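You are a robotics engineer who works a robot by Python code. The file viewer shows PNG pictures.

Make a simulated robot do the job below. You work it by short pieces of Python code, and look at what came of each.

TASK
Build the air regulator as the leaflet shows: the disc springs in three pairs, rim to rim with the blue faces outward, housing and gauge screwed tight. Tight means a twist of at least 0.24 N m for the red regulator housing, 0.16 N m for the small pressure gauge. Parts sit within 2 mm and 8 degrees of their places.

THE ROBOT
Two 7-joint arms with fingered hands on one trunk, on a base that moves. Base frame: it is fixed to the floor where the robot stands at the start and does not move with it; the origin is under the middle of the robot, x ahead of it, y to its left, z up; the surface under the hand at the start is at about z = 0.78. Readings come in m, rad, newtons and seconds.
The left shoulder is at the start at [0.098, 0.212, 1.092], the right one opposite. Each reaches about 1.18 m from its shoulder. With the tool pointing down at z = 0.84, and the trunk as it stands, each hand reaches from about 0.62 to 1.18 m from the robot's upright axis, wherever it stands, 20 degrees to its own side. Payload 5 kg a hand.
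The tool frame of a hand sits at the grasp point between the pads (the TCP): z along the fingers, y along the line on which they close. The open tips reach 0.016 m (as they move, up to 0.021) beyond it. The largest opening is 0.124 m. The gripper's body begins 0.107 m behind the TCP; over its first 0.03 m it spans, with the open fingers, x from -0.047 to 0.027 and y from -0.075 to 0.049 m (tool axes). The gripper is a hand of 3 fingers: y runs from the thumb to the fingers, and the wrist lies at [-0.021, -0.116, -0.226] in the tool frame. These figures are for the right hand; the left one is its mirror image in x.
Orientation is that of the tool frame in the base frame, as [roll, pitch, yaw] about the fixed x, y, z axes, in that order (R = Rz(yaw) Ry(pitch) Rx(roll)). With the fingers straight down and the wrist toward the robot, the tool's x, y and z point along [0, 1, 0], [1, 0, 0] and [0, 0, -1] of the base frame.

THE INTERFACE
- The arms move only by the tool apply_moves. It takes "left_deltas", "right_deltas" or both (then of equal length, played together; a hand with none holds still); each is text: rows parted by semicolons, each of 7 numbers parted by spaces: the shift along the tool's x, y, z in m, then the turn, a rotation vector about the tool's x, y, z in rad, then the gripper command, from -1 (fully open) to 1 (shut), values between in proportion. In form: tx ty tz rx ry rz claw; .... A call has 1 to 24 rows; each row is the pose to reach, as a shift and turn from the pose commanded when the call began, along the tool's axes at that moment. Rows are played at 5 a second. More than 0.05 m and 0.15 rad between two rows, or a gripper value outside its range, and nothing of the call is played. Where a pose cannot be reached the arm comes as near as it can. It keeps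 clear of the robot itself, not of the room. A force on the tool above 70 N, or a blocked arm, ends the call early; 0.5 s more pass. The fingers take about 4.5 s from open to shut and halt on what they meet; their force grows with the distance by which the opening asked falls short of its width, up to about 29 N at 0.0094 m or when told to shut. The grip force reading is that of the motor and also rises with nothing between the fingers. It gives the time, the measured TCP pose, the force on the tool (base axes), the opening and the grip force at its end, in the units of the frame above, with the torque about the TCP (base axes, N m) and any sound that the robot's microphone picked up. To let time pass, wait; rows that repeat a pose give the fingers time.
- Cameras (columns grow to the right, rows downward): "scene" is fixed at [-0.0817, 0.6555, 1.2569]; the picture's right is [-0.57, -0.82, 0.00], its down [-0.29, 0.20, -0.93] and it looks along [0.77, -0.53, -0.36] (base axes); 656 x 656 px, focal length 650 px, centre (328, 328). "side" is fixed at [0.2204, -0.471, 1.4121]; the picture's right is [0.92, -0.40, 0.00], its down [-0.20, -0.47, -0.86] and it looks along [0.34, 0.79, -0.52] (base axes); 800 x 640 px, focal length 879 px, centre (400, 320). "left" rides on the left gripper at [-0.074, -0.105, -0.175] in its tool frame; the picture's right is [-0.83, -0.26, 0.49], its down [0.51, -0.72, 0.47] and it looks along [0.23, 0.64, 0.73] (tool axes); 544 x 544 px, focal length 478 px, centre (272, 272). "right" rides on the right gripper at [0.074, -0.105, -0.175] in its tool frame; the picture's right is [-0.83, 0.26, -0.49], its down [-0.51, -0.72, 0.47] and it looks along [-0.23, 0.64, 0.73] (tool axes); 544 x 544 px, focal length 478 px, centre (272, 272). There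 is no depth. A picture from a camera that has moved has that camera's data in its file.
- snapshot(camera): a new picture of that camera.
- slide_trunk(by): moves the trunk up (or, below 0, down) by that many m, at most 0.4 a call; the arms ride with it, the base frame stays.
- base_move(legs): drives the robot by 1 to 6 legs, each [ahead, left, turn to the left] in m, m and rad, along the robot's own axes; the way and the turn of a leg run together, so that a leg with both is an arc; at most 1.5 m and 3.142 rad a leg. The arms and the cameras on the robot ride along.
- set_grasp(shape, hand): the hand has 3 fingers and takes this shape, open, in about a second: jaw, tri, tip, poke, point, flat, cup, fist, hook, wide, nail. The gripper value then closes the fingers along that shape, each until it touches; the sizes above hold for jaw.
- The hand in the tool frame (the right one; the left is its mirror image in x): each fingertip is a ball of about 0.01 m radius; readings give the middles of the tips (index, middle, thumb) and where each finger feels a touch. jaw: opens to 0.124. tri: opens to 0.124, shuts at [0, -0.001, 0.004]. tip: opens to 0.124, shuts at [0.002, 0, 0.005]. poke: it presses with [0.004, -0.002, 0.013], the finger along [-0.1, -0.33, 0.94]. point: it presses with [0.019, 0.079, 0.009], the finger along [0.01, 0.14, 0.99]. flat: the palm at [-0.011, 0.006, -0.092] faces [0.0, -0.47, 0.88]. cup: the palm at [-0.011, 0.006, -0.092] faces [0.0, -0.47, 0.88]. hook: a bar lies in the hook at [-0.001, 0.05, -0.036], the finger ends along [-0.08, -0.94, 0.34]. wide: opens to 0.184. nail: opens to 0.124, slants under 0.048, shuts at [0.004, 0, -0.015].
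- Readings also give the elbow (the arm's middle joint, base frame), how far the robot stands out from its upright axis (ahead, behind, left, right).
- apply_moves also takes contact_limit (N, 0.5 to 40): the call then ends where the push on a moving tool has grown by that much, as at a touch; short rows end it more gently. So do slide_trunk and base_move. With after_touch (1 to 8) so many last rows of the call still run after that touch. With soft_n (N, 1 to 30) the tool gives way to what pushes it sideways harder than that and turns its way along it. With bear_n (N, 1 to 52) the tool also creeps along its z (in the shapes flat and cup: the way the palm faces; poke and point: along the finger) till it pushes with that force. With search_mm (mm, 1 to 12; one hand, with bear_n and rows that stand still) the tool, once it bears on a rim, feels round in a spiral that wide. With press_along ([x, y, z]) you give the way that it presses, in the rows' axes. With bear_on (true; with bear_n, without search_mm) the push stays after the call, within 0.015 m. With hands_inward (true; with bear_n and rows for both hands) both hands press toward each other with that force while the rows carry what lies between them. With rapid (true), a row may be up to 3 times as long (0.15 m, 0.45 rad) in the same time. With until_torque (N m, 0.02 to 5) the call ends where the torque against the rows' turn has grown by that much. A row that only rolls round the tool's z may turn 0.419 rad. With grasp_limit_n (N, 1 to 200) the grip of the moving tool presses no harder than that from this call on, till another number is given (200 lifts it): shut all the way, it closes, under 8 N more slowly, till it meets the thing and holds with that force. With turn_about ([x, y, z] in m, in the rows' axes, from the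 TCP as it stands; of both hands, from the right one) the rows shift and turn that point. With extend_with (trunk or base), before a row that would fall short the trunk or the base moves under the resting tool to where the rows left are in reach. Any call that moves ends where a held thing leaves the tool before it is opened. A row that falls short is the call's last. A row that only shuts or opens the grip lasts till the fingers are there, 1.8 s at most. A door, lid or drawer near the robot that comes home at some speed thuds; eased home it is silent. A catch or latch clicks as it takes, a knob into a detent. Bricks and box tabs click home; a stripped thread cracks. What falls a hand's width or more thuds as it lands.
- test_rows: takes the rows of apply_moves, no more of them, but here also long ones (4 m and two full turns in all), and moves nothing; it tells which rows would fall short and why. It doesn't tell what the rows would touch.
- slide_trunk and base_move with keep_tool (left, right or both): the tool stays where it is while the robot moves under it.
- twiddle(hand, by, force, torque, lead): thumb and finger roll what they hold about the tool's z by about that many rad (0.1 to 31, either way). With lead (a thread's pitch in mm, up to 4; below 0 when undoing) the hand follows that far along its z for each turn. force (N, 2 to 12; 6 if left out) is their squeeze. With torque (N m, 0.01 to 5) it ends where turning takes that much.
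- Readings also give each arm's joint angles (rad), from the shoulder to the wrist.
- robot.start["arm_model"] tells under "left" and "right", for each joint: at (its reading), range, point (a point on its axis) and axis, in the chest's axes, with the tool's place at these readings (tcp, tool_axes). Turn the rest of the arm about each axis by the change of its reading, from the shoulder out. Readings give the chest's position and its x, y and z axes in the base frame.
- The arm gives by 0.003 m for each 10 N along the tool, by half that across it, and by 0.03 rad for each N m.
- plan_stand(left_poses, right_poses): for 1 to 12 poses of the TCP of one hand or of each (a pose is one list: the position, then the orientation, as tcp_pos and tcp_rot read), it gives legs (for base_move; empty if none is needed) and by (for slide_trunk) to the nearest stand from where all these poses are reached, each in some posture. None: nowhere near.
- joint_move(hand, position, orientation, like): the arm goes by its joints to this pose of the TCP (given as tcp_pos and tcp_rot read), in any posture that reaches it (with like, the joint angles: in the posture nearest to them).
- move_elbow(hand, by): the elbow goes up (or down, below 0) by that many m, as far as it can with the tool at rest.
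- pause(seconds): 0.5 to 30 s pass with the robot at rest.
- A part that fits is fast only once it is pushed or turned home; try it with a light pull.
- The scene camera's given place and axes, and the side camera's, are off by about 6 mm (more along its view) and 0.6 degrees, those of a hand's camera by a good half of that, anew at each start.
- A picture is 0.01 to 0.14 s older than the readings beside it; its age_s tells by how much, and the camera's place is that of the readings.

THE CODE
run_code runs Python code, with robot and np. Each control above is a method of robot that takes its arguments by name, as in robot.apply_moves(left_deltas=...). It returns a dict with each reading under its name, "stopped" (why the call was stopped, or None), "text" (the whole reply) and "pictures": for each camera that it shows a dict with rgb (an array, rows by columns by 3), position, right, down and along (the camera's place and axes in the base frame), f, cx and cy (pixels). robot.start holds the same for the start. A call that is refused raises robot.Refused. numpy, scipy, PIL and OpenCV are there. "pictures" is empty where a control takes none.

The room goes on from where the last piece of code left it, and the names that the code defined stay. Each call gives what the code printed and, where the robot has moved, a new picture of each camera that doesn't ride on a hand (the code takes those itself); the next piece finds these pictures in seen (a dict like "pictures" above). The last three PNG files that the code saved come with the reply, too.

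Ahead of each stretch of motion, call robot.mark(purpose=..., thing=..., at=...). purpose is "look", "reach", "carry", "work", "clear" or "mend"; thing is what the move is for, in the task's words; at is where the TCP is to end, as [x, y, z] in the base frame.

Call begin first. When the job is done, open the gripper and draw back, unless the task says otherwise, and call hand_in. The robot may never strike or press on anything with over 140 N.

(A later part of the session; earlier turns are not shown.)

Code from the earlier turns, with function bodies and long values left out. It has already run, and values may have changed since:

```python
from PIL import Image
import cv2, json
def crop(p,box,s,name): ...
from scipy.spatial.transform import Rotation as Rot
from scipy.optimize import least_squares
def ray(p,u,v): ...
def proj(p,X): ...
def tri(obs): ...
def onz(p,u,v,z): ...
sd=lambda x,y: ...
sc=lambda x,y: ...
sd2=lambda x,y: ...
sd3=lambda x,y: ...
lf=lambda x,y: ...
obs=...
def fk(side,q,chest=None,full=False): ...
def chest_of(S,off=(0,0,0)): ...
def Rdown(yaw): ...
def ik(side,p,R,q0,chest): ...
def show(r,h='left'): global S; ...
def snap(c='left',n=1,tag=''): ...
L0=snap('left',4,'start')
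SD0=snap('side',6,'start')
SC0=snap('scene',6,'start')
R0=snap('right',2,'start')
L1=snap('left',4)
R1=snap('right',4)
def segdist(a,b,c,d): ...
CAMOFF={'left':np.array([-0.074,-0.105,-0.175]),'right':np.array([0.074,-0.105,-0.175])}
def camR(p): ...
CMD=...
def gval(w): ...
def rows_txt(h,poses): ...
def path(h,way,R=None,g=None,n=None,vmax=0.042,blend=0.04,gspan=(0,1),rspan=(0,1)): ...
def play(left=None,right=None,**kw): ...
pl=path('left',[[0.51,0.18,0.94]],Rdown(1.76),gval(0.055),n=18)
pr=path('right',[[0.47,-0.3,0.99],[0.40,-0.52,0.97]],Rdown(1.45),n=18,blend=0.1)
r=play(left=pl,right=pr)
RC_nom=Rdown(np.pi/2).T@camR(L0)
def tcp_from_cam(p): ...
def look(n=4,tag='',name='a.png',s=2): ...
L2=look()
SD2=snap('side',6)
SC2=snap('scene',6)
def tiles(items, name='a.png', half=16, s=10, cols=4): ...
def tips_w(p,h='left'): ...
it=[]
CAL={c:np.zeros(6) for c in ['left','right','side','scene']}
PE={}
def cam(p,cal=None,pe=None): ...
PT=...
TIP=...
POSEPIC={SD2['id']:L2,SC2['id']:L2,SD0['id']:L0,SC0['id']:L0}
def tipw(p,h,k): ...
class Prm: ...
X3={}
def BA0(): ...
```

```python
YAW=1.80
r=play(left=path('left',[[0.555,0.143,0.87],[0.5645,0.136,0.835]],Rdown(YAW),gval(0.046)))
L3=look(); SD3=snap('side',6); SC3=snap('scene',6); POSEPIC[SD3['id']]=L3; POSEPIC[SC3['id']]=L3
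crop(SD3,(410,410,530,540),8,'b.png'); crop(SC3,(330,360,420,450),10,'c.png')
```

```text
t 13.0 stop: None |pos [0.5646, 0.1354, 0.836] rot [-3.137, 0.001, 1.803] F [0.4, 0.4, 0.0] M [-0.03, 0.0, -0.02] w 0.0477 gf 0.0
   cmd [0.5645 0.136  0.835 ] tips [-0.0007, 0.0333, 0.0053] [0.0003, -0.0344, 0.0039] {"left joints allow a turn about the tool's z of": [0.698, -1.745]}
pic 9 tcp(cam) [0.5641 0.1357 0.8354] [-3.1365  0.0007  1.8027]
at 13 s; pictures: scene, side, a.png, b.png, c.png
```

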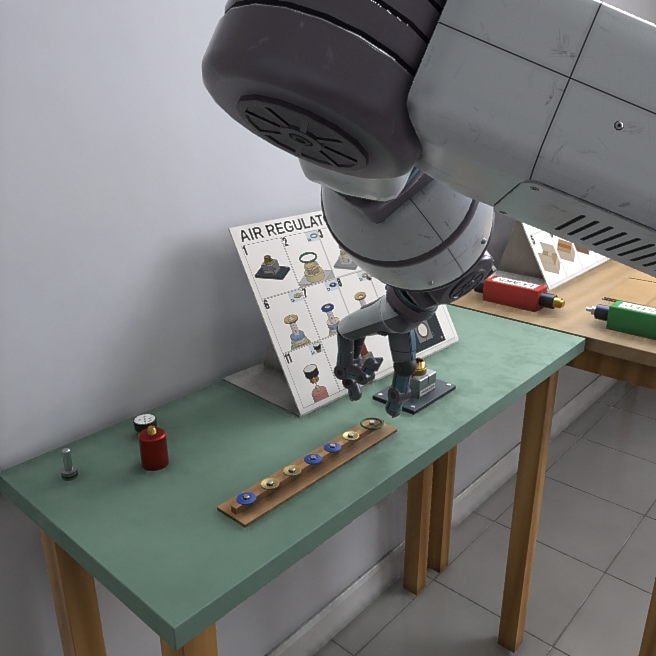

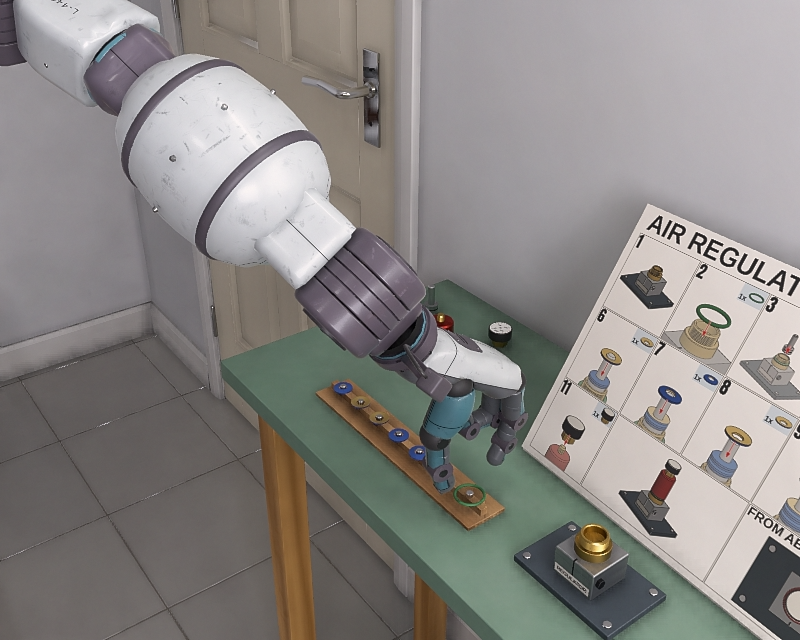

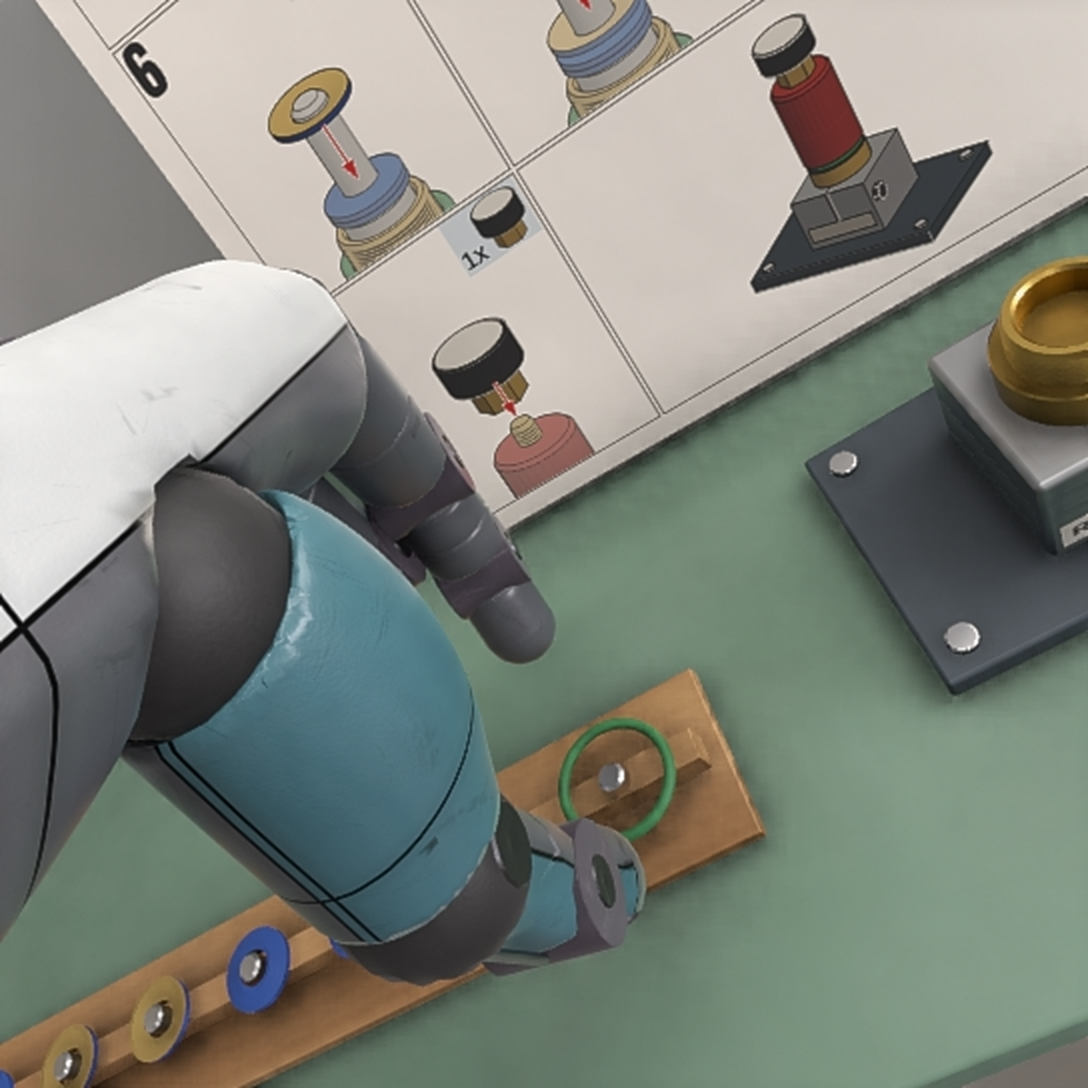

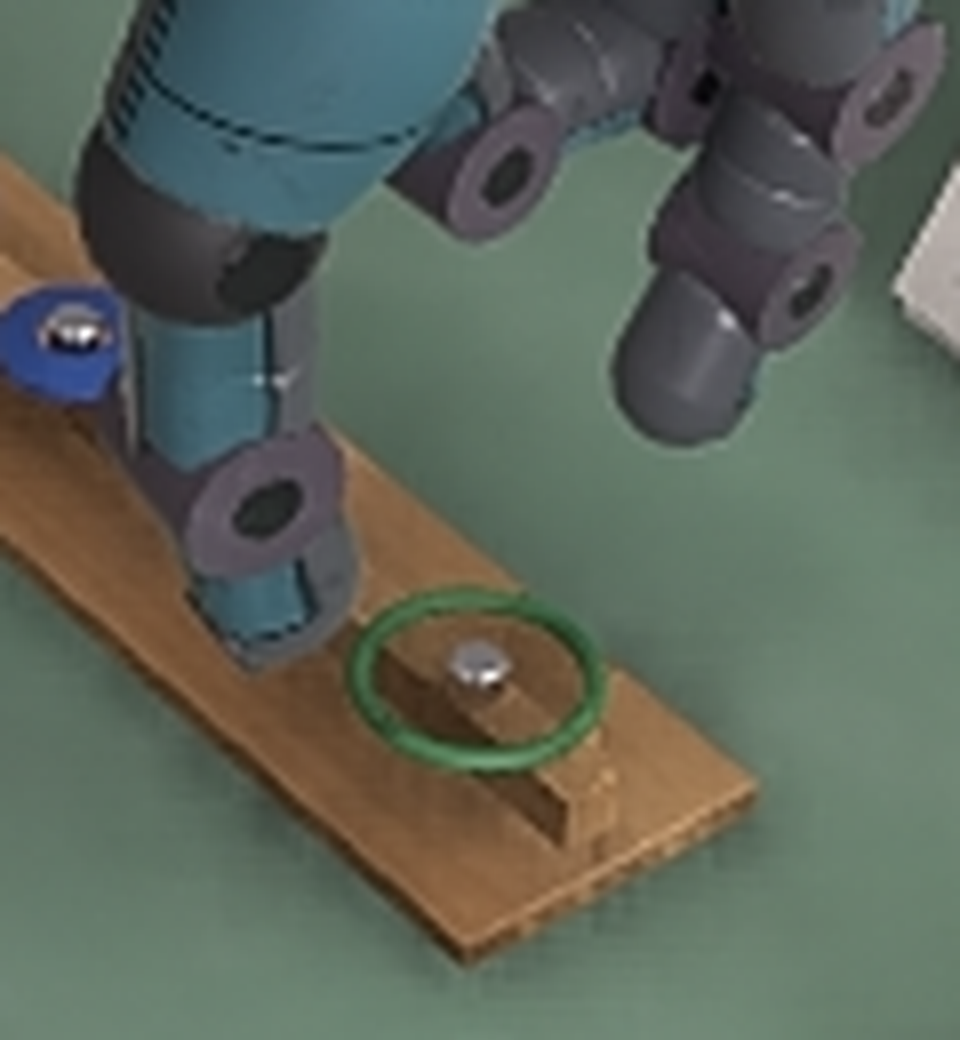

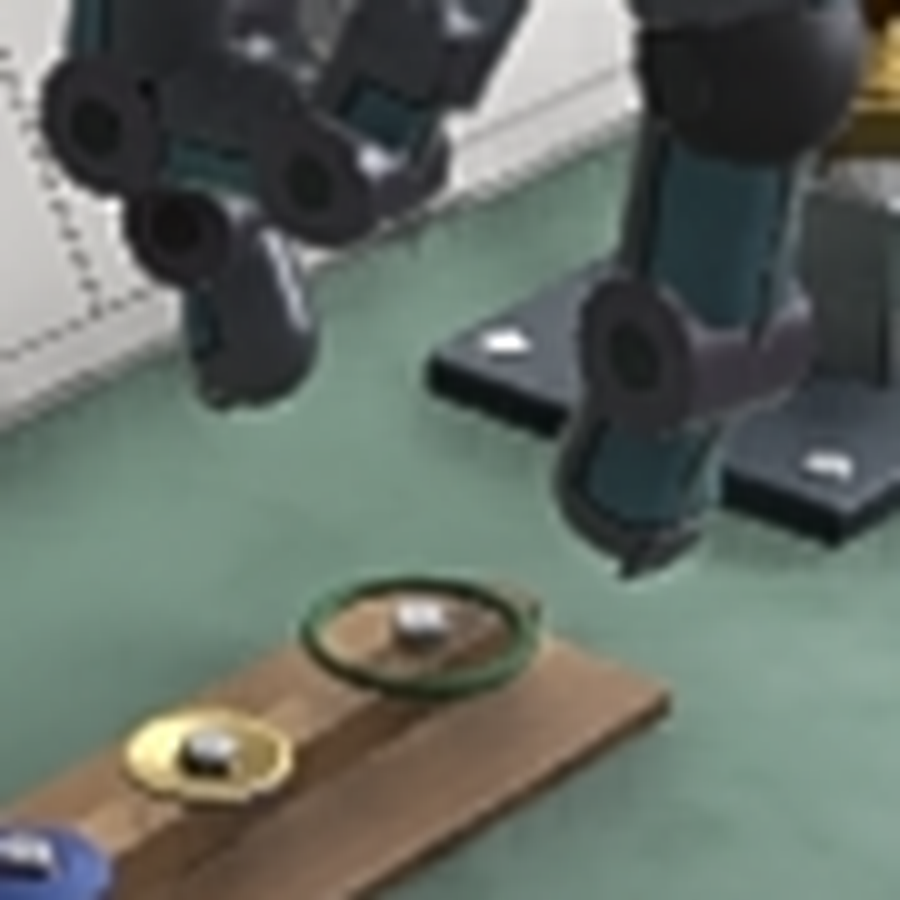

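```python
from scipy.ndimage import map_coordinates, gaussian_filter1d
TH=np.linspace(0,2*np.pi,180,endpoint=False);CIR=np.c_[np.cos(TH),np.sin(TH),0*TH]
def rev(c,prof,tilt=None):
    Pn=np.concatenate([CIR*r+[0,0,z] for r,z in prof])
    if tilt is not None: Pn=Pn@Rot.from_rotvec([tilt[0],tilt[1],0]).as_matrix().T
    return Pn+c
def torus(R,a): return [(R+a*np.cos(t),a*np.sin(t)) for t in np.linspace(-np.pi/2,np.pi/2,9)]
def ball(a): return [(a*np.cos(t),a*np.sin(t)) for t in np.linspace(-1.5,1.5,25)]
def edge1(p,x,n,w):
    s=np.arange(-w-1.5,w+1.51,0.1);t=np.array([-n[1],n[0]]);im=p['rgb'].astype(float)
    pr=0
    for o in(-0.6,0,0.6):
        q=x+s[:,None]*n+o*t-0.5
        pr=pr+np.stack([map_coordinates(im[...,k],[q[:,1],q[:,0]],order=1,mode='nearest') for k in range(3)],1)/3
    g=np.linalg.norm(gaussian_filter1d(pr,5,axis=0,order=1,mode='nearest'),axis=1)*10
    g[np.abs(s)>w]=0;i=np.argmax(g)
    if abs(s[i])>w-0.15: return None
    return x+s[i]*n,g[i]
def edges(p,P3,angs,w=2.0,thr=6):
    uv=proj(cam(p),P3);out=[]
    for a in np.radians(angs):
        n=np.array([np.cos(a),np.sin(a)]);x=uv[np.argmax(uv@n)]
        if not(3<x[0]<p['rgb'].shape[1]-3 and 3<x[1]<p['rgb'].shape[0]-3): continue
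        e=edge1(p,x,n,w)
        if e and e[1]>thr: out.append([*e[0],*n])
    return np.array(out).reshape(-1,4)
def sres(C,P3,E):
    return (proj(C,P3)@E[:,2:].T).max(0)-(E[:,:2]*E[:,2:]).sum(1)
PT+=[(L3,'bolt_BL',421.3,231.3,.5),(L3,'bolt_FL',481.3,318.2,.5),(L3,'boardFR',383,416.5,.6),(L3,'p0',304.7,387.7,.6),(L3,'p3',124.5,484,.7),(L3,'p4',77,508.5,.7)]
TIP+=[(SD3,'left',0,410+683/8,410+376/8,.5),(SC3,'left',0,330+255/10,360+343/10,.7),(SC3,'left',2,330+628/10,360+490/10,.8)]
import io,contextlib
with contextlib.redirect_stdout(io.StringIO()): BA0()
ALL=np.arange(0,360,10)
EO=[] # (pic,objname,E)
OBJ={'ring':np.r_[X3['p0'][:2],0.7945]}
for i in range(1,7): OBJ[f'd{i}']=np.r_[X3[f'p{i}'][:2],0.7955 if i in(1,4,5) else 0.794]
DIM={'ringR':0.0149,'discR':0.0115,'tipR':0.009}
def model(k,c,D):
    if k=='ring': return rev(c,torus(D['ringR'],0.00125))
    if k[0]=='d': return rev(c,[(D['discR'],-0.0006),(D['discR'],0.0006)])
vis=[(SD0,['ring']+[f'd{i}' for i in range(1,7)]),(SC0,['ring']+[f'd{i}' for i in range(1,7)]),(L1,['d1','d2','d3','d4','d5','d6']),(L2,['ring','d1','d2']),(L3,['ring','d3','d4'])]
it=[]
for p,ks in vis:
    for k in ks:
        an=ALL if not(p is L3 and k=='ring') else np.arange(150,430,10)
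        E=edges(p,model(k,OBJ[k],DIM),an,w=1.8);EO.append((p,k,E))
        if p['cam']=='left' or k in('ring','d1','d2'): it.append((p,proj(cam(p),OBJ[k]),k,E[:,:2]))
tiles(it,half=34,s=4,cols=6)
print(CAL,X3['p0'])
```

```text
{'left': array([-0.0002,  0.0034, -0.0065,  0.0078, -0.0094, -0.0018]), 'right': array([0.0018, 0.001 , 0.0021, 0.0019, 0.003 , 0.0027]), 'side': array([-0.0024, -0.0029,  0.0042,  0.0075,  0.0066, -0.0037]), 'scene': array([-0.0029,  0.003 ,  0.0113,  0.0022,  0.0015,  0.009 ])} [0.5651 0.1366 0.7978]
at 13 s; pictures: a.png
```

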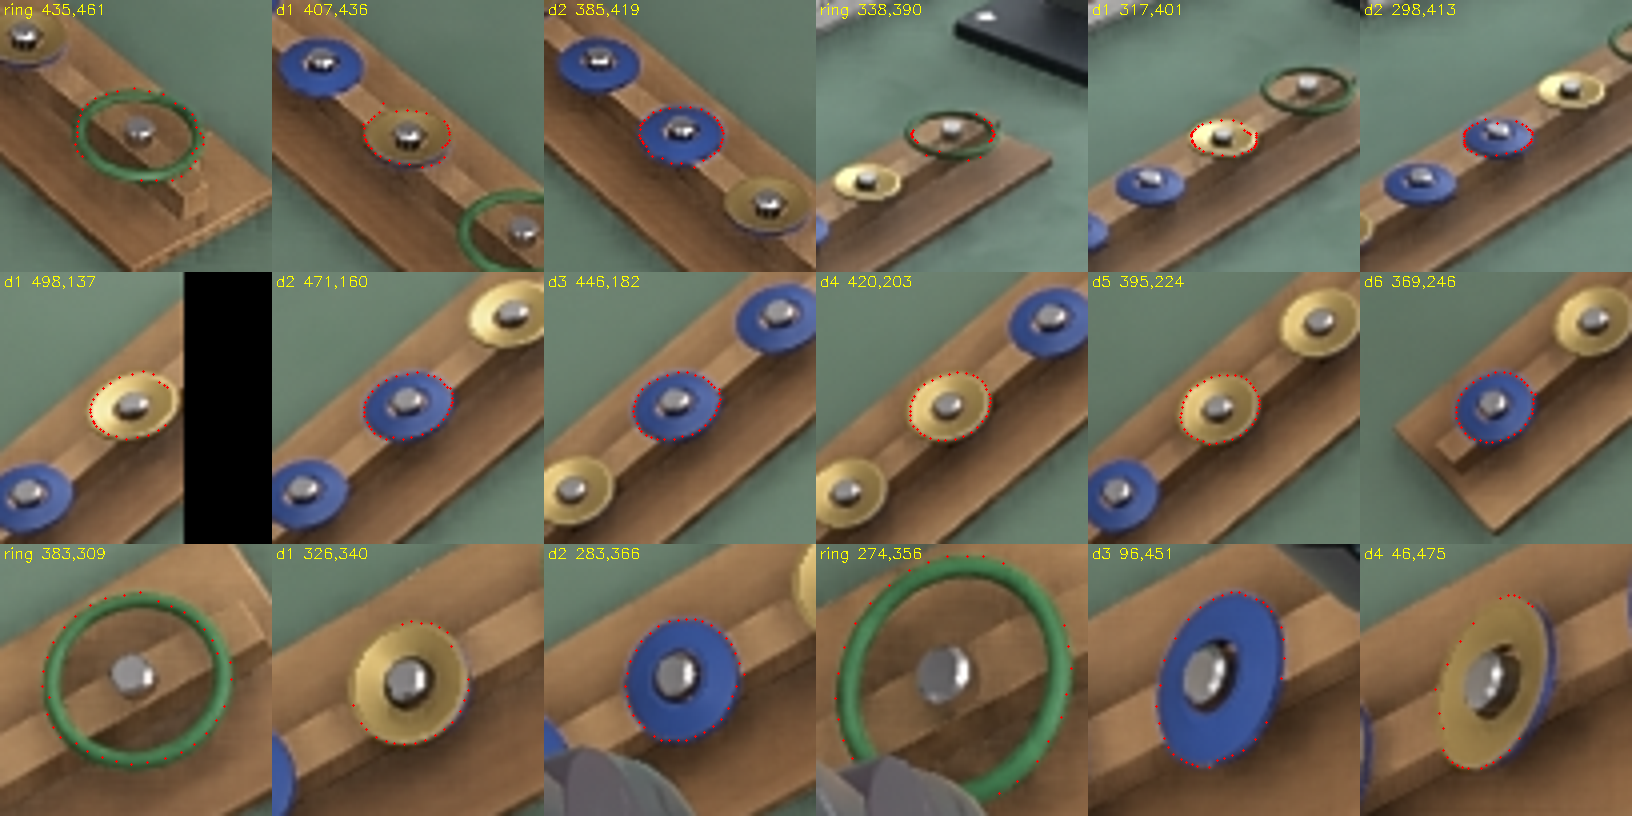

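```python
# leaflet plane
o_=X3['leaf'].copy(); ex=np.array([np.sin(0.229),-np.cos(0.229),0])
top=tri([(cam(R0),34,44),(cam(SC0),228.5,228),(cam(SD2),647.5,204)])[0]; ey=top-o_; ey-=ex*(ey@ex); print(top,np.linalg.norm(ey)); ey/=np.linalg.norm(ey)
def rect(p,a,b,h=0.022,res=0.0004):
    s=np.arange(-h,h+1e-9,res);A,B=np.meshgrid(a+s,b-s)
    uv=proj(cam(p),o_+A[...,None]*ex+B[...,None]*ey)
    ok=(uv[...,0]>1).all() and (uv[...,1]>1).all() and (uv[...,0]<p['rgb'].shape[1]-1).all() and (uv[...,1]<p['rgb'].shape[0]-1).all()
    g=cv2.cvtColor(p['rgb'],cv2.COLOR_RGB2GRAY).astype(np.float32)
    return cv2.GaussianBlur(cv2.remap(g,(uv[...,0]-.5).astype(np.float32),(uv[...,1]-.5).astype(np.float32),cv2.INTER_CUBIC),(0,0),2),ok
def onleaf(p,u,v):
    o,d=ray(cam(p),u,v);n=np.cross(ex,ey);X=o+d*((o_-o)@n)/(d@n);return (X-o_)@ex,(X-o_)@ey
LF=[onleaf(SD2,*uv) for uv in [(573,430),(610,358),(597,385),(669,398),(657,422),(738,438),(722,470),(668,478),(650,512),(603,413),(648,285),(712,318),(700,345),(770,375)]]
def leafmatch(p,verbose=True):
    out=[]
    for j,(a,b) in enumerate(LF):
        T,_=rect(SD2,a,b,0.016);I,ok=rect(p,a,b,0.022)
        if not ok: continue
        m=cv2.matchTemplate(I,T,cv2.TM_CCOEFF_NORMED);y,x=np.unravel_index(m.argmax(),m.shape)
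        if m.max()<0.93 or min(x,y)==0 or max(x,y)==m.shape[0]-1: continue
        yy,xx=np.mgrid[-1:2,-1:2];Aq=np.c_[xx.ravel()**2,yy.ravel()**2,(xx*yy).ravel(),xx.ravel(),yy.ravel(),np.ones(9)]
        c=np.linalg.lstsq(Aq,m[y-1:y+2,x-1:x+2].ravel(),rcond=None)[0];d=np.linalg.solve([[2*c[0],c[2]],[c[2],2*c[1]]],-c[3:5])
        cx=(m.shape[0]-1)/2;X=o_+(a+(x+d[0]-cx)*0.0004)*ex+(b-(y+d[1]-cx)*0.0004)*ey
        out.append((p,f'lf{j}',*proj(cam(p),X),0.2))
    if verbose: print(p['id'],p['cam'],len(out))
    return out
for p in [SD2,SC0,L1,L2,L3,R0,R1]: PT+=leafmatch(p)
TE=[] # fingertip edges (pic,hand,finger,E)
def tipedges():
    TE.clear()
    for p,k,an in TEL: TE.append((p,'left',k,edges(p,rev(tipw(p,'left',k),ball(DIM['tipR'])),an,w=2.5)))
TEL=[(L0,0,range(0,125,10)),(L0,1,range(0,125,10)),(L1,0,range(0,125,10)),(L2,0,range(-10,135,10)),(L3,0,range(-10,135,10)),(L2,2,range(-50,10,10)),(SD2,0,range(90,200,10)),(SD3,0,range(90,200,10))]
tipedges()
from scipy.sparse import lil_matrix
def BA(verbose=True,pes=(.0003,.0005)):
    pr=Prm()
    for c in CAL: pr.add(c,CAL[c],[.003,.003,.006]+[.005]*3 if c in('left','right') else [.006,.006,.012]+[.01]*3,0)
    pics={x[0]['id']:x[0] for x in PT+TIP+EO+TE}
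    for i,p in pics.items():
        if p['cam'] in('left','right'): pr.add(i,PE.get(i,np.zeros(6)),[pes[0]]*3+[pes[1]]*3,0)
    names=[x[1] for x in PT];PTu=[x for x in PT if names.count(x[1])>1]
    for k in set(x[1] for x in PTu): pr.add('X'+k,X3[k] if k in X3 else tri([(cam(x[0]),x[2],x[3]) for x in PT if x[1]==k])[0])
    for k in OBJ: pr.add('O'+k,OBJ[k])
    for k in DIM: pr.add('D'+k,DIM[k],0.001)
    tw=[tipw(p,h,k) for p,h,k,*_ in TIP];tw2=[tipw(p,h,k) for p,h,k,_ in TE]
    # residual blocks
    B=[]
    def ck(p): return [p['cam']]+([p['id']] if p['id'] in pr.i else [])
    cache={}
    def C(p,x,nope=False):
        e=x[pr.i[p['id']]] if (p['id'] in pr.i and not nope) else np.zeros(6)
        key=(p['id'],x[pr.i[p['cam']]].tobytes(),e.tobytes())
        if key not in cache: cache[key]=cam(p,x[pr.i[p['cam']]],e)
        return cache[key]
    DK=['D'+k for k in DIM];Dd=lambda x:{k:x[pr.i['D'+k]][0] for k in DIM}
    for p,k,u,v,s in PTu: B.append((ck(p)+['X'+k],lambda x,p=p,k=k,u=u,v=v,s=s:(proj(C(p,x),x[pr.i['X'+k]])-[u,v])/s,(p['id'],k)))
    for (p,h,k,u,v,s),t in zip(TIP,tw): B.append((ck(p),lambda x,p=p,t=t,u=u,v=v,s=s:(proj(C(p,x,1),t)-[u,v])/np.hypot(s,0.6),(p['id'],'tip',k)))
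    for (p,h,k,E),t in zip(TE,tw2):
        if len(E): B.append((ck(p)+['DtipR'],lambda x,p=p,t=t,E=E:sres(C(p,x,1),rev(t,ball(x[pr.i['DtipR']][0]))[::3],E)/1.8,(p['id'],'tipE',k)))
    for p,k,E in EO:
        if len(E): B.append((ck(p)+['O'+k.split(':')[0]]+DK,lambda x,p=p,k=k,E=E:sres(C(p,x),model(k,x[pr.i['O'+k.split(':')[0]]],Dd(x)),E)/0.7,(p['id'],k)))
    x=np.array(pr.x);sig=np.array(pr.sig);mu=np.array(pr.mu)
    for it_ in range(5):
        H=np.diag(1/sig**2);g=(x-mu)/sig**2;RS=[]
        for keys,f,lab in B:
            r=f(x);idx=np.concatenate([np.arange(pr.i[k].start,pr.i[k].stop) for k in keys]);J=[]
            for j in idx:
                y=x.copy();y[j]+=1e-6;J.append((f(y)-r)/1e-6)
            J=np.array(J).T;w=1/(1+(r/1.5)**2)
            H[np.ix_(idx,idx)]+=J.T@(J*w[:,None]);g[idx]+=J.T@(w*r);RS.append((lab,r))
        x=x-np.linalg.solve(H,g)
    sd=np.sqrt(np.diag(np.linalg.inv(H)))
    for k,sl in pr.i.items():
        if k in CAL: CAL[k]=x[sl]
        elif isinstance(k,int): PE[k]=x[sl]
        elif k[0]=='X': X3[k[1:]]=x[sl]
        elif k[0]=='O': OBJ[k[1:]]=x[sl]
        else: DIM[k[1:]]=x[sl][0]
    if verbose:
        for k in sorted(pr.i,key=str):
            if not str(k).startswith('Xlf'): print(k,x[pr.i[k]],sd[pr.i[k]])
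        print([(l,round(float(np.sqrt(np.mean(r**2))),1)) for l,r in RS if np.sqrt(np.mean(r**2))>1.2])
EO=[e for e in EO if not(e[0] is SC0 and e[1]=='ring')]
BA(False)
for j,(p,k,E) in enumerate(EO):
    an=ALL if not(p is L3 and k=='ring') else np.arange(150,430,10)
    EO[j]=(p,k,edges(p,model(k,OBJ[k],DIM),an,w=1.3))
tipedges();BA()
```

```text
[0.8095 0.2227 1.045 ] 0.3021591680949719
7 side 13
2 scene 2
4 left 3
6 left 5
9 left 4
3 right 6
5 right 12
0 [-0.0001  0.     -0.      0.0001  0.0001  0.    ] [0.0003 0.0003 0.0003 0.0005 0.0005 0.0005]
3 [-0.     -0.0002 -0.0002 -0.0002  0.     -0.    ] [0.0003 0.0003 0.0003 0.0005 0.0005 0.0005]
4 [ 0.0001 -0.0001  0.      0.0001 -0.0001 -0.0004] [0.0003 0.0003 0.0003 0.0005 0.0005 0.0004]
5 [-0.0001  0.      0.0002  0.0002 -0.     -0.    ] [0.0003 0.0003 0.0003 0.0005 0.0005 0.0005]
6 [ 0.      0.0003  0.0004  0.0002 -0.0004  0.0005] [0.0002 0.0002 0.0002 0.0004 0.0004 0.0004]
9 [ 0.     -0.0002 -0.0004 -0.0003  0.0002 -0.0001] [0.0002 0.0002 0.0002 0.0005 0.0005 0.0004]
DdiscR [0.0112] [0.]
DringR [0.0154] [0.0001]
DtipR [0.0091] [0.0002]
Od1 [0.5544 0.1818 0.7955] [0.0004 0.0004 0.0005]
Od2 [0.5463 0.2193 0.7938] [0.0004 0.0004 0.0005]
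Od3 [0.5376 0.2563 0.7938] [0.0004 0.0004 0.0004]
Od4 [0.5286 0.2929 0.7955] [0.0005 0.0004 0.0005]
Od5 [0.5199 0.33   0.7953] [0.0005 0.0004 0.0005]
Od6 [0.5117 0.3674 0.7938] [0.0005 0.0004 0.0005]
Oring [0.5658 0.1367 0.7941] [0.0004 0.0004 0.0006]
XboardFL [0.4827 0.3847 0.7831] [0.0007 0.0007 0.0008]
XboardFR [0.5475 0.1039 0.7829] [0.0005 0.0005 0.0009]
Xbolt_BL [0.6406 0.0595 0.7891] [0.0007 0.0004 0.0009]
Xbolt_FL [0.5805 0.0454 0.7887] [0.0006 0.0004 0.0009]
Xbolt_FR [ 0.6036 -0.0539  0.789 ] [0.0008 0.0007 0.0011]
Xgauge [0.7487 0.4018 0.8042] [0.001  0.0006 0.001 ]
Xleaf [0.664  0.1951 0.7815] [0.0011 0.0008 0.0013]
Xneck [0.6218 0.0032 0.8383] [0.0008 0.0007 0.001 ]
Xnipple [0.6676 0.4193 0.834 ] [0.0009 0.0006 0.0009]
Xp0 [0.5655 0.1365 0.7977] [0.0006 0.0005 0.0008]
Xp1 [0.5549 0.1824 0.797 ] [0.0006 0.0005 0.0008]
Xp2 [0.5462 0.2193 0.7972] [0.0006 0.0006 0.0008]
Xp3 [0.5372 0.256  0.7976] [0.0006 0.0007 0.0007]
Xp4 [0.5291 0.293  0.7971] [0.0006 0.0007 0.0007]
Xp5 [0.5203 0.3301 0.7971] [0.0008 0.0008 0.0008]
Xp6 [0.5116 0.3673 0.7972] [0.0006 0.0006 0.0007]
Xstemtop [0.7013 0.5195 0.8186] [0.0011 0.0007 0.0011]
left [-0.0005  0.0027 -0.0057  0.0054 -0.0082 -0.0027] [0.0004 0.0005 0.0006 0.0016 0.0014 0.0012]
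right [0.0015 0.0025 0.0013 0.0057 0.0043 0.0027] [0.0008 0.0008 0.0009 0.002  0.0024 0.0015]
scene [-0.006   0.0043  0.0111  0.0035  0.0041  0.0064] [0.002  0.002  0.0012 0.0022 0.0022 0.0023]
side [-0.0014 -0.0052  0.0048  0.0051  0.0055 -0.0053] [0.0018 0.0021 0.001  0.0022 0.0019 0.0012]
[((5, 'neck'), 2.2), ((9, 'boardFR'), 2.1), ((4, 'tip', 0), 1.5), ((1, 'tip', 2), 1.4), ((8, 'tip', 2), 1.9)]
at 13 s; pictures: none, as the robot has not moved
```

```python
def hold(g=None,n=1,h='left'):
    c=CMD[h];return [(c['p'],c['R'],c['g'] if g is None else g)]*n
def views(X,half=(70,45,35),name='a.png',n=4,W=560):
    L=look(n,name=None);A=snap('side',n);B=snap('scene',n);POSEPIC[A['id']]=L;POSEPIC[B['id']]=L
    ims=[]
    for p,hf in zip((L,A,B),half):
        u,v=np.round(proj(cam(p),X)).astype(int)
        im=np.array(Image.fromarray(p['rgb']).crop((u-hf,v-hf,u+hf,v+hf)).resize((W,W),Image.BICUBIC))
        cv2.putText(im,f'{p["id"]} {u-hf},{v-hf} x{W/2/hf:.2f}',(3,14),0,0.5,(255,255,0),1);ims.append(im)
    Image.fromarray(np.hstack(ims)).save(name)
    return L,A,B
robot.mark(purpose='reach',thing='O-ring',at=[0.5658,0.1368,0.7995])
r=play(left=path('left',[[0.5658,0.1369,0.7995]],g=gval(0.042),n=5))
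V=views(OBJ['ring'])
```

```text
t 14.4 stop: None |pos [0.567, 0.1365, 0.8011] rot [-3.135, 0.001, 1.803] F [-0.7, 0.3, 0.5] M [0.0, 0.04, -0.01] w 0.041 gf 0.1
   cmd [0.5658 0.1369 0.7995] tips [-0.0016, 0.031, 0.0049] [-0.0001, -0.0321, 0.0042] {"left joints allow a turn about the tool's z of": [0.698, -1.745]}
pic 12 tcp(cam) [0.5662 0.1375 0.7999] [-3.1358 -0.0005  1.8032]
at 14 s; pictures: scene, side, a.png
```

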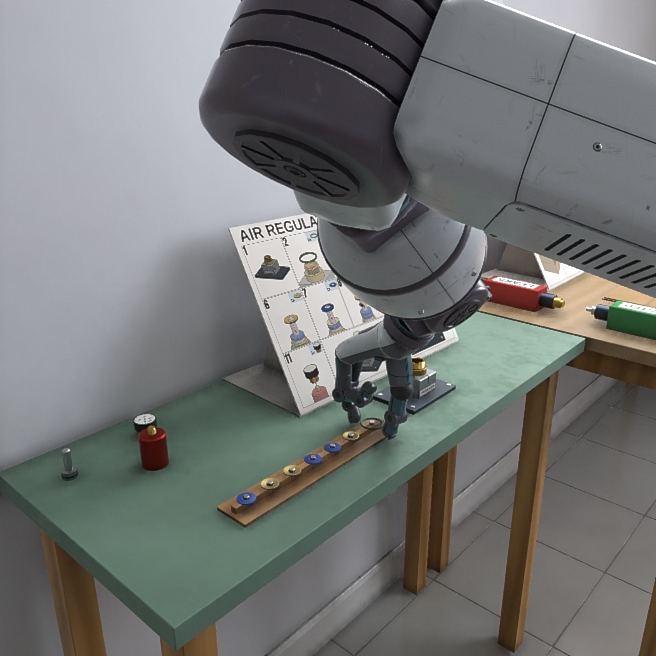

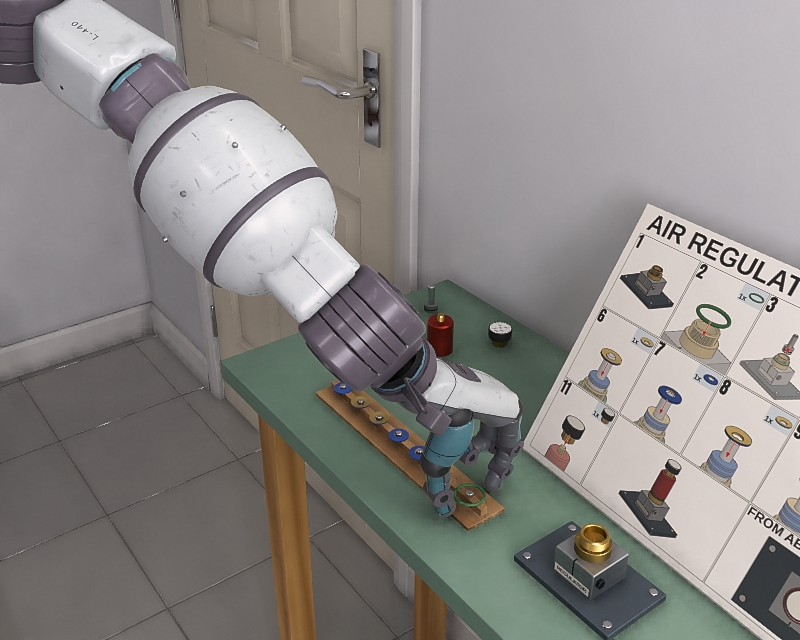

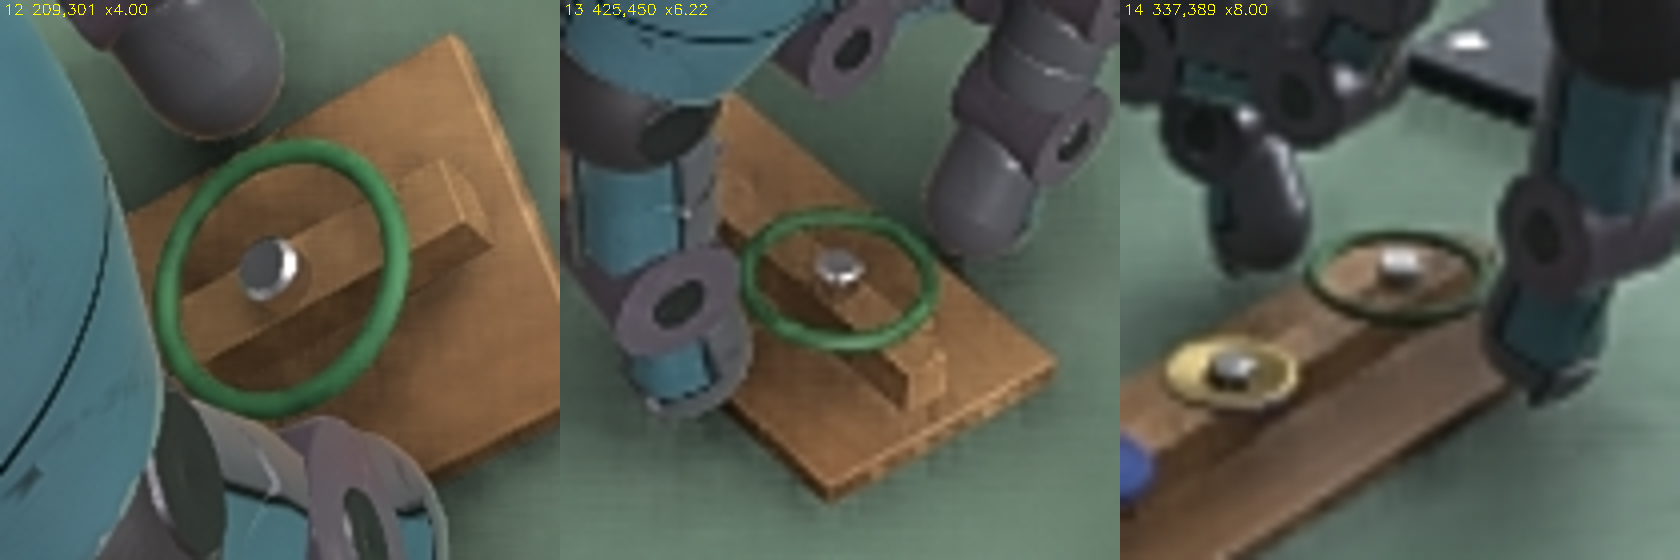

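```python
L4=V[0]
E=edges(L4,model('ring',OBJ['ring'],DIM),ALL,w=2.5);print(sres(cam(L4),model('ring',OBJ['ring'],DIM),E).round(1));EO.append((L4,'ring',E))
PT+=leafmatch(L4); TEL+=[(L4,0,range(-10,135,10)),(V[1],0,range(90,200,10))]
robot.mark(purpose='reach',thing='O-ring',at=[0.5658,0.1368,0.7995])
r=play(left=hold(1.0,1),grasp_limit_n=4); print(r['text'][:900])
V=views(OBJ['ring'])
```

```text
[ 0.3  0.6  0.7  0.7  0.5  1.2  0.7 -1.2 -1.6 -0.2  1.1  1.3  0.9  0.1  0.1 -1.4 -0.9 -1.1 -1.2  0.8 -0.9 -0.9  0.5 -1.7 -1.9 -0.9 -1.2 -0.6 -0.7
 -0.5 -0.4  0.3 -0.1]
12 left 2
t 15.7 stop: None |pos [0.5664, 0.1371, 0.8014] rot [-3.137, 0.001, 1.803] F [0.6, -0.1, -0.7] M [-0.01, -0.02, -0.01] w 0.0255 gf 3.7
   cmd [0.5658 0.1369 0.7995] tips [-0.002, 0.0226, 0.0055] [0.0002, -0.0257, 0.0041] {'left_mean force': [-0.08, -0.25, 0.17], 'left_touch': [[-0.0006, 0.0165, 0.0051], None, [-0.0007, -0.018, 0.0057]], 'right_mean force': [0.15, 0.02, -0.09], "left joints allow a turn about the tool's z of": [0.698, -1.745]}
clock: 15.7
left_tcp_pos: [0.5664, 0.1371, 0.8014]
left_tcp_rot: [-3.137, 0.001, 1.803]
left_ft_force: [0.6, -0.1, -0.7]
left_mean force: [-0.08, -0.25, 0.17]
left_moment: [-0.01, -0.02, -0.01]
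left_gripper_width: 0.0255
left_gripper_force: 3.7
left_shape: tip
left_fingertips: [[-0.002, 0.0226, 0.0055], [0.0124, -0.0037, -0.0639], [0.0002, -0.0257, 0.0041]]
left_touch: [[-0.0006, 0.0165, 0.0051], -, [-0.0007, -0.018, 0.0057]]
left_joint angles: [-0.387, 2.342, 0.703, 2.059, 0.962, -0.963, 1.714]
left_elbow: [0.2308, 0.4409, 1.2567]
right_tcp_pos: [0.4012, -0.5203, 0.9702]
right_tcp_rot: [3.14, -0.001, 1.455]
right_ft_force: [0.4, 0.2, 0.6]
right_mean force: [0.15, 0.02, -0.09]
right_moment: [-0.01, 0.01, 0.02]
right_gripper_width: 0.1234
right_gripper_force: 0.1
right_shape: jaw
right_fingertips: [[0.0094, 0.0712, 0.0037], [-0.0156, 0.0716, 0.005], [0.0003, -0.0722, 0.0025]]
right_joint 
pic 15 tcp(cam) [0.5662 0.1375 0.8005] [-3.1368 -0.0004  1.8031]
at 16 s; pictures: scene, side, a.png
```

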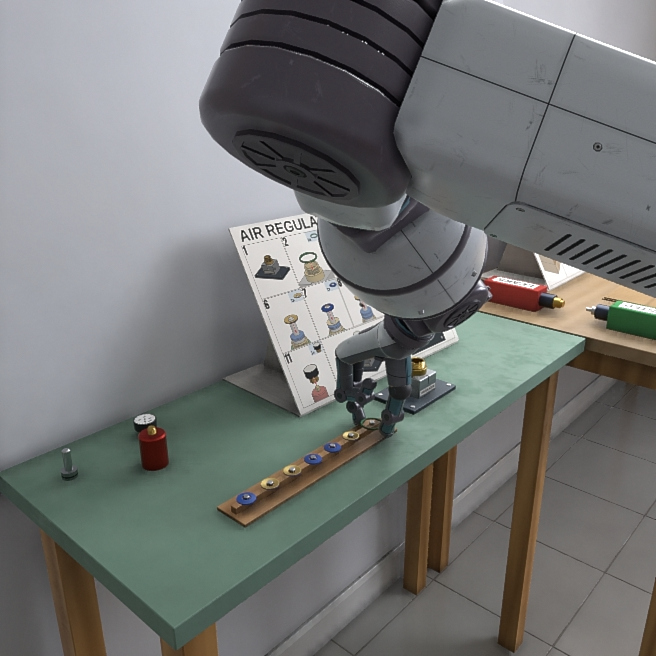

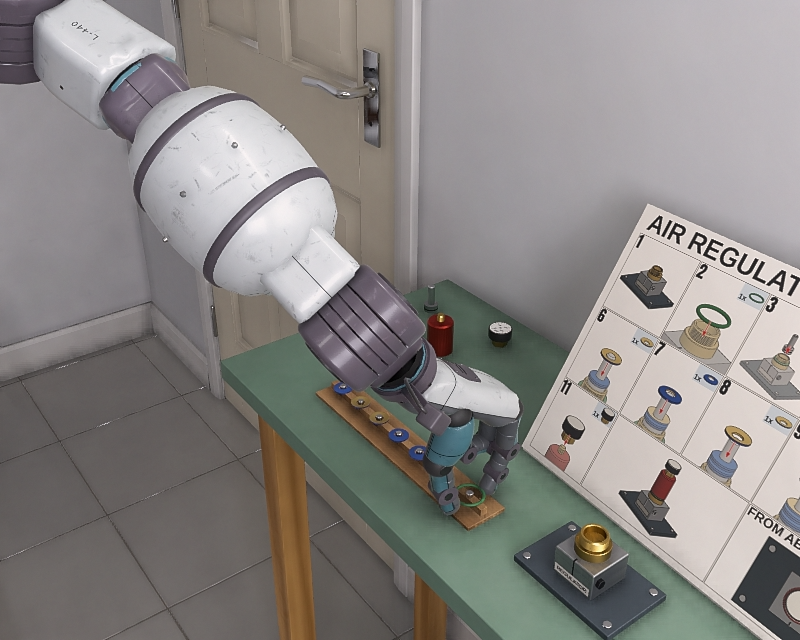

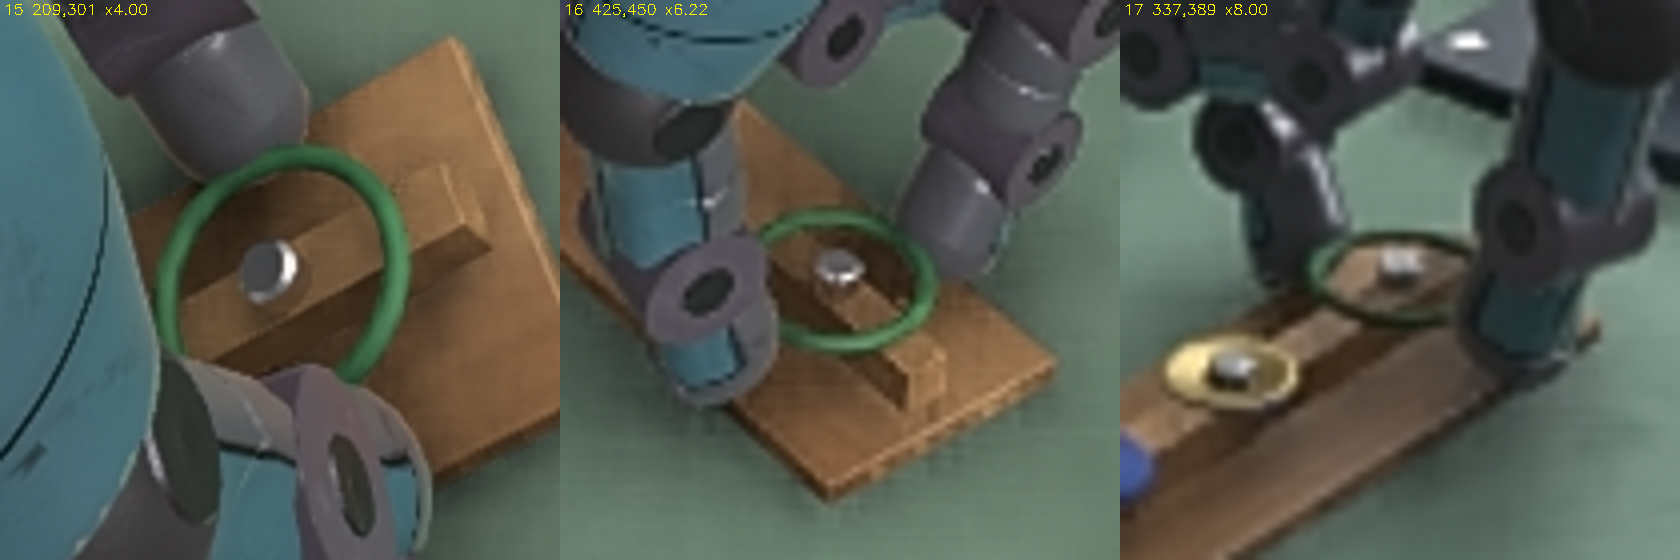

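```python
L5=V[0]; YN=1.5
robot.mark(purpose='carry',thing='O-ring',at=[0.622,0.003,0.835])
r=play(left=path('left',[[0.5658,0.1369,0.872],[0.6218,0.0032,0.868]],Rdown(YN),blend=0.05,n=12,rspan=(0.2,1)))
V=views(X3['neck']+[0,0,0.01]);L6=V[0];crop(L6,(0,0,544,544),2,'b.png')
```

```text
t 17.0 stop: stopped in row 5 (left hand): the held thing left the tool; the commanded pose is now the measured one |pos [0.5679, 0.1317, 0.8528] rot [-3.139, 0.003, 1.77] F [0.1, -0.1, 0.0] M [0.05, -0.01, -0.01] w 0.0151 gf 0.0
   cmd [0.6218 0.0032 0.868 ] tips [-0.0027, 0.0161, 0.0048] [-0.0001, -0.0201, 0.0044] {"left joints allow a turn about the tool's z of": [0.698, -1.745], 'stopped in row 5 (left hand)': 'the held thing left the tool; the commanded pose is now the measured one'}
pic 18 tcp(cam) [0.5672 0.1337 0.8514] [-3.1404  0.0019  1.773 ]
at 17 s; pictures: scene, side, a.png, b.png
```

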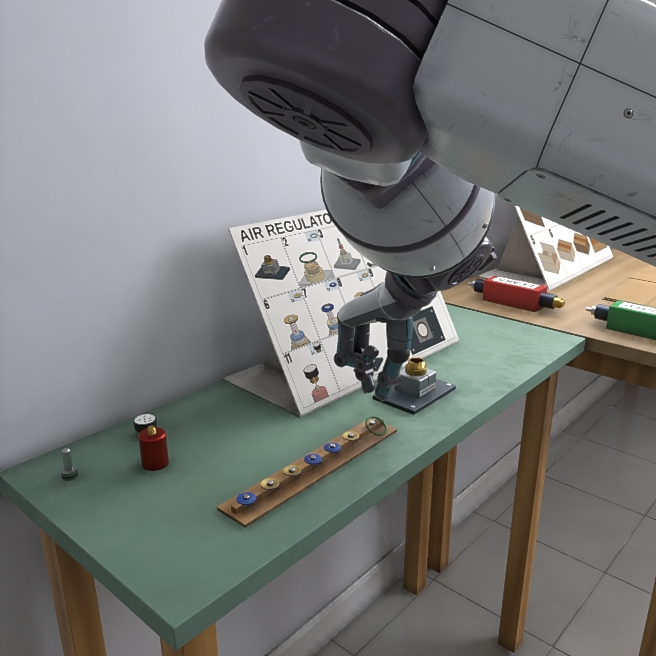

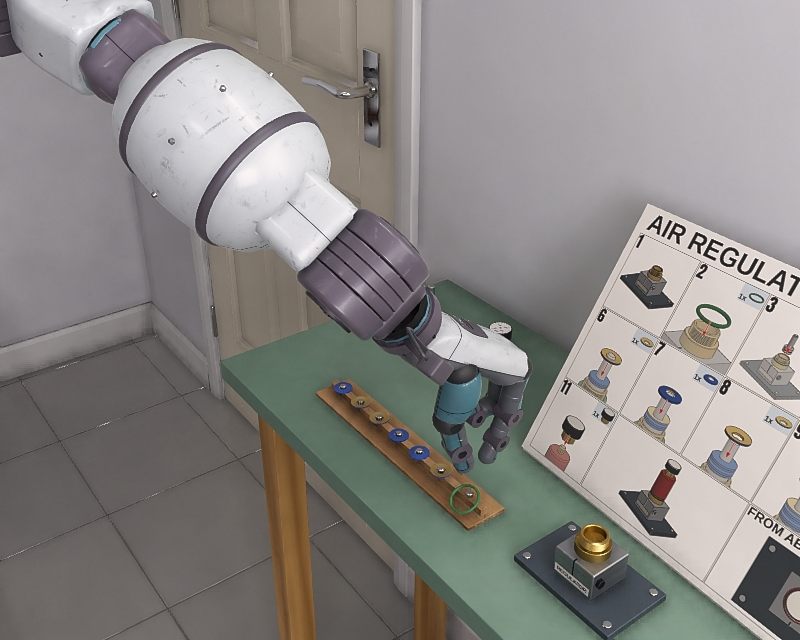

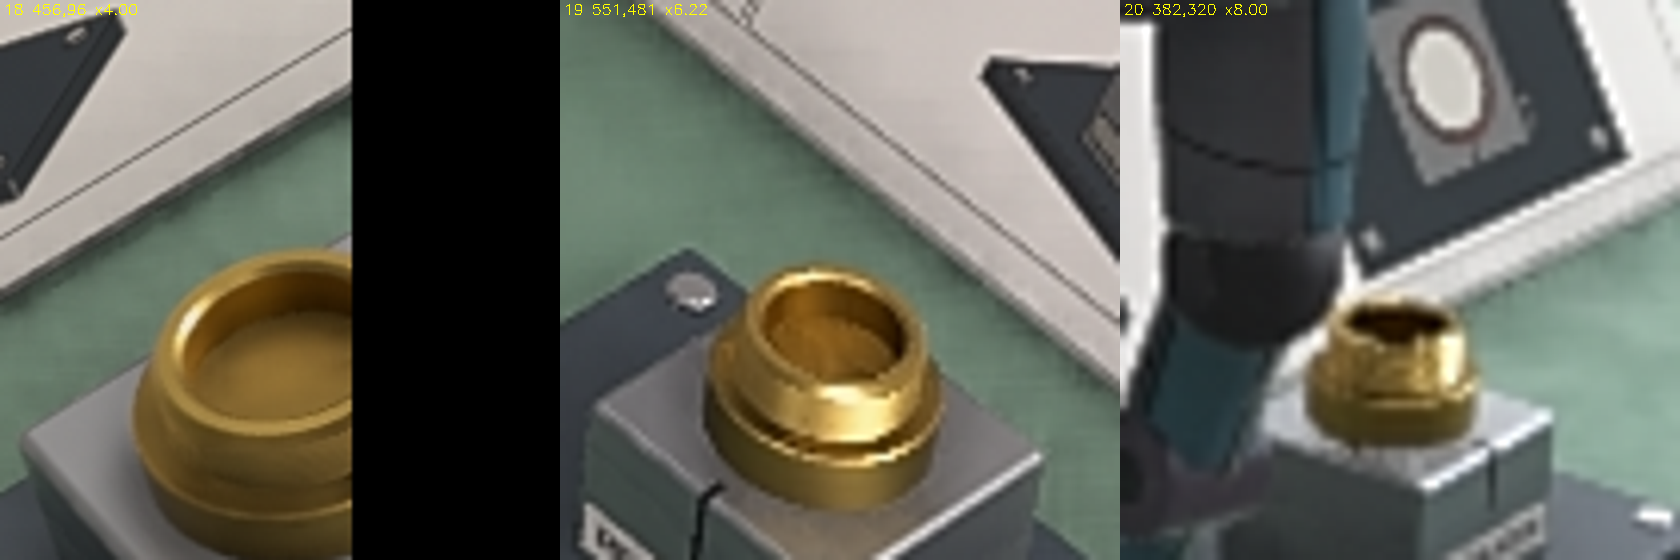

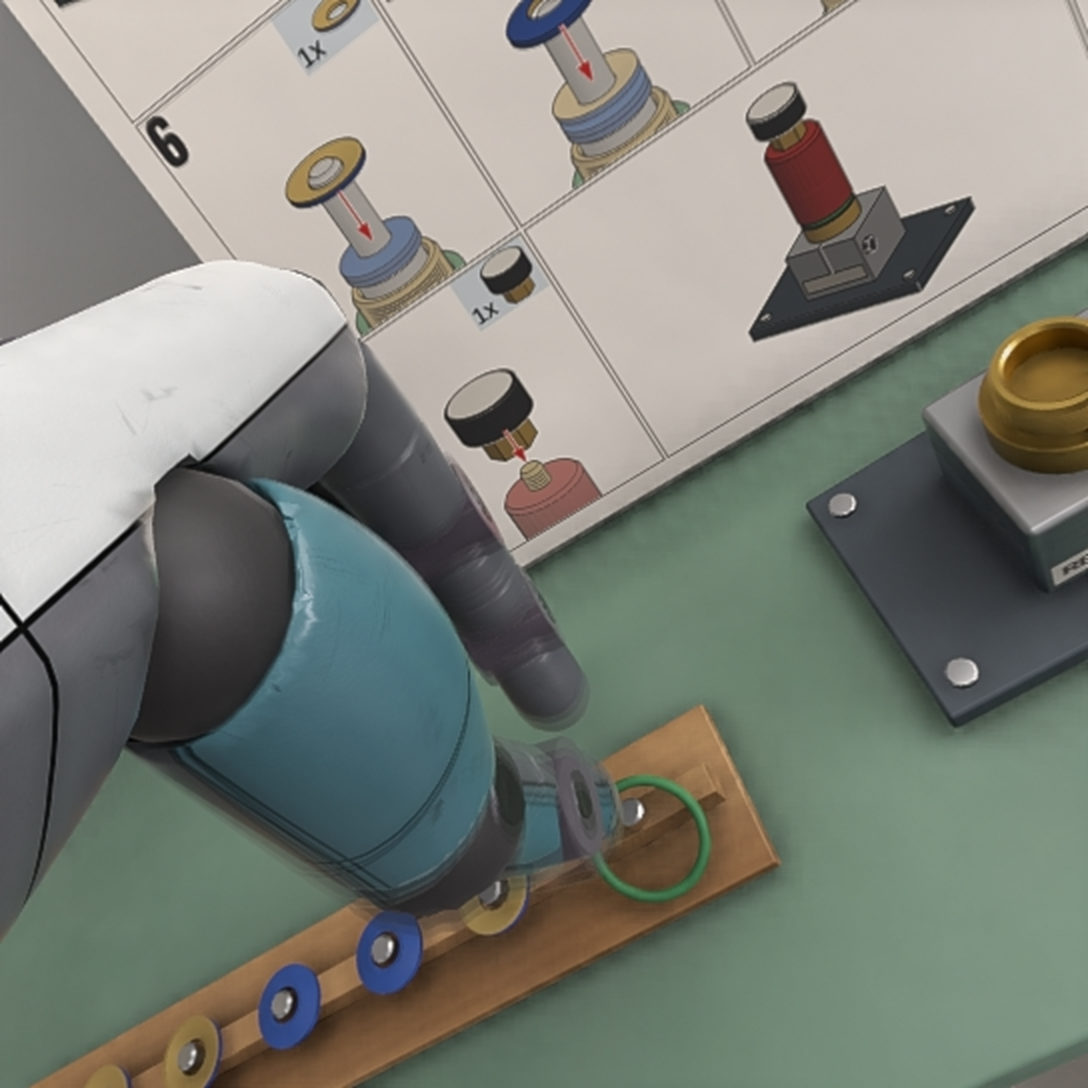

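```python
V=views(OBJ['ring']+[-0.008,0,0],half=(55,30,22),n=6);L7=V[0]
print(tri([(cam(V[1]),464,498.5),(cam(V[2]),375.5,426)]))
```

```text
pic 21 tcp(cam) [0.5672 0.1337 0.8514] [-3.1404  0.0019  1.773 ]
(array([0.5586, 0.1354, 0.793 ]), [array([ 0.1, -0.2]), array([0.1, 0.1])])
at 17 s; pictures: a.png
```

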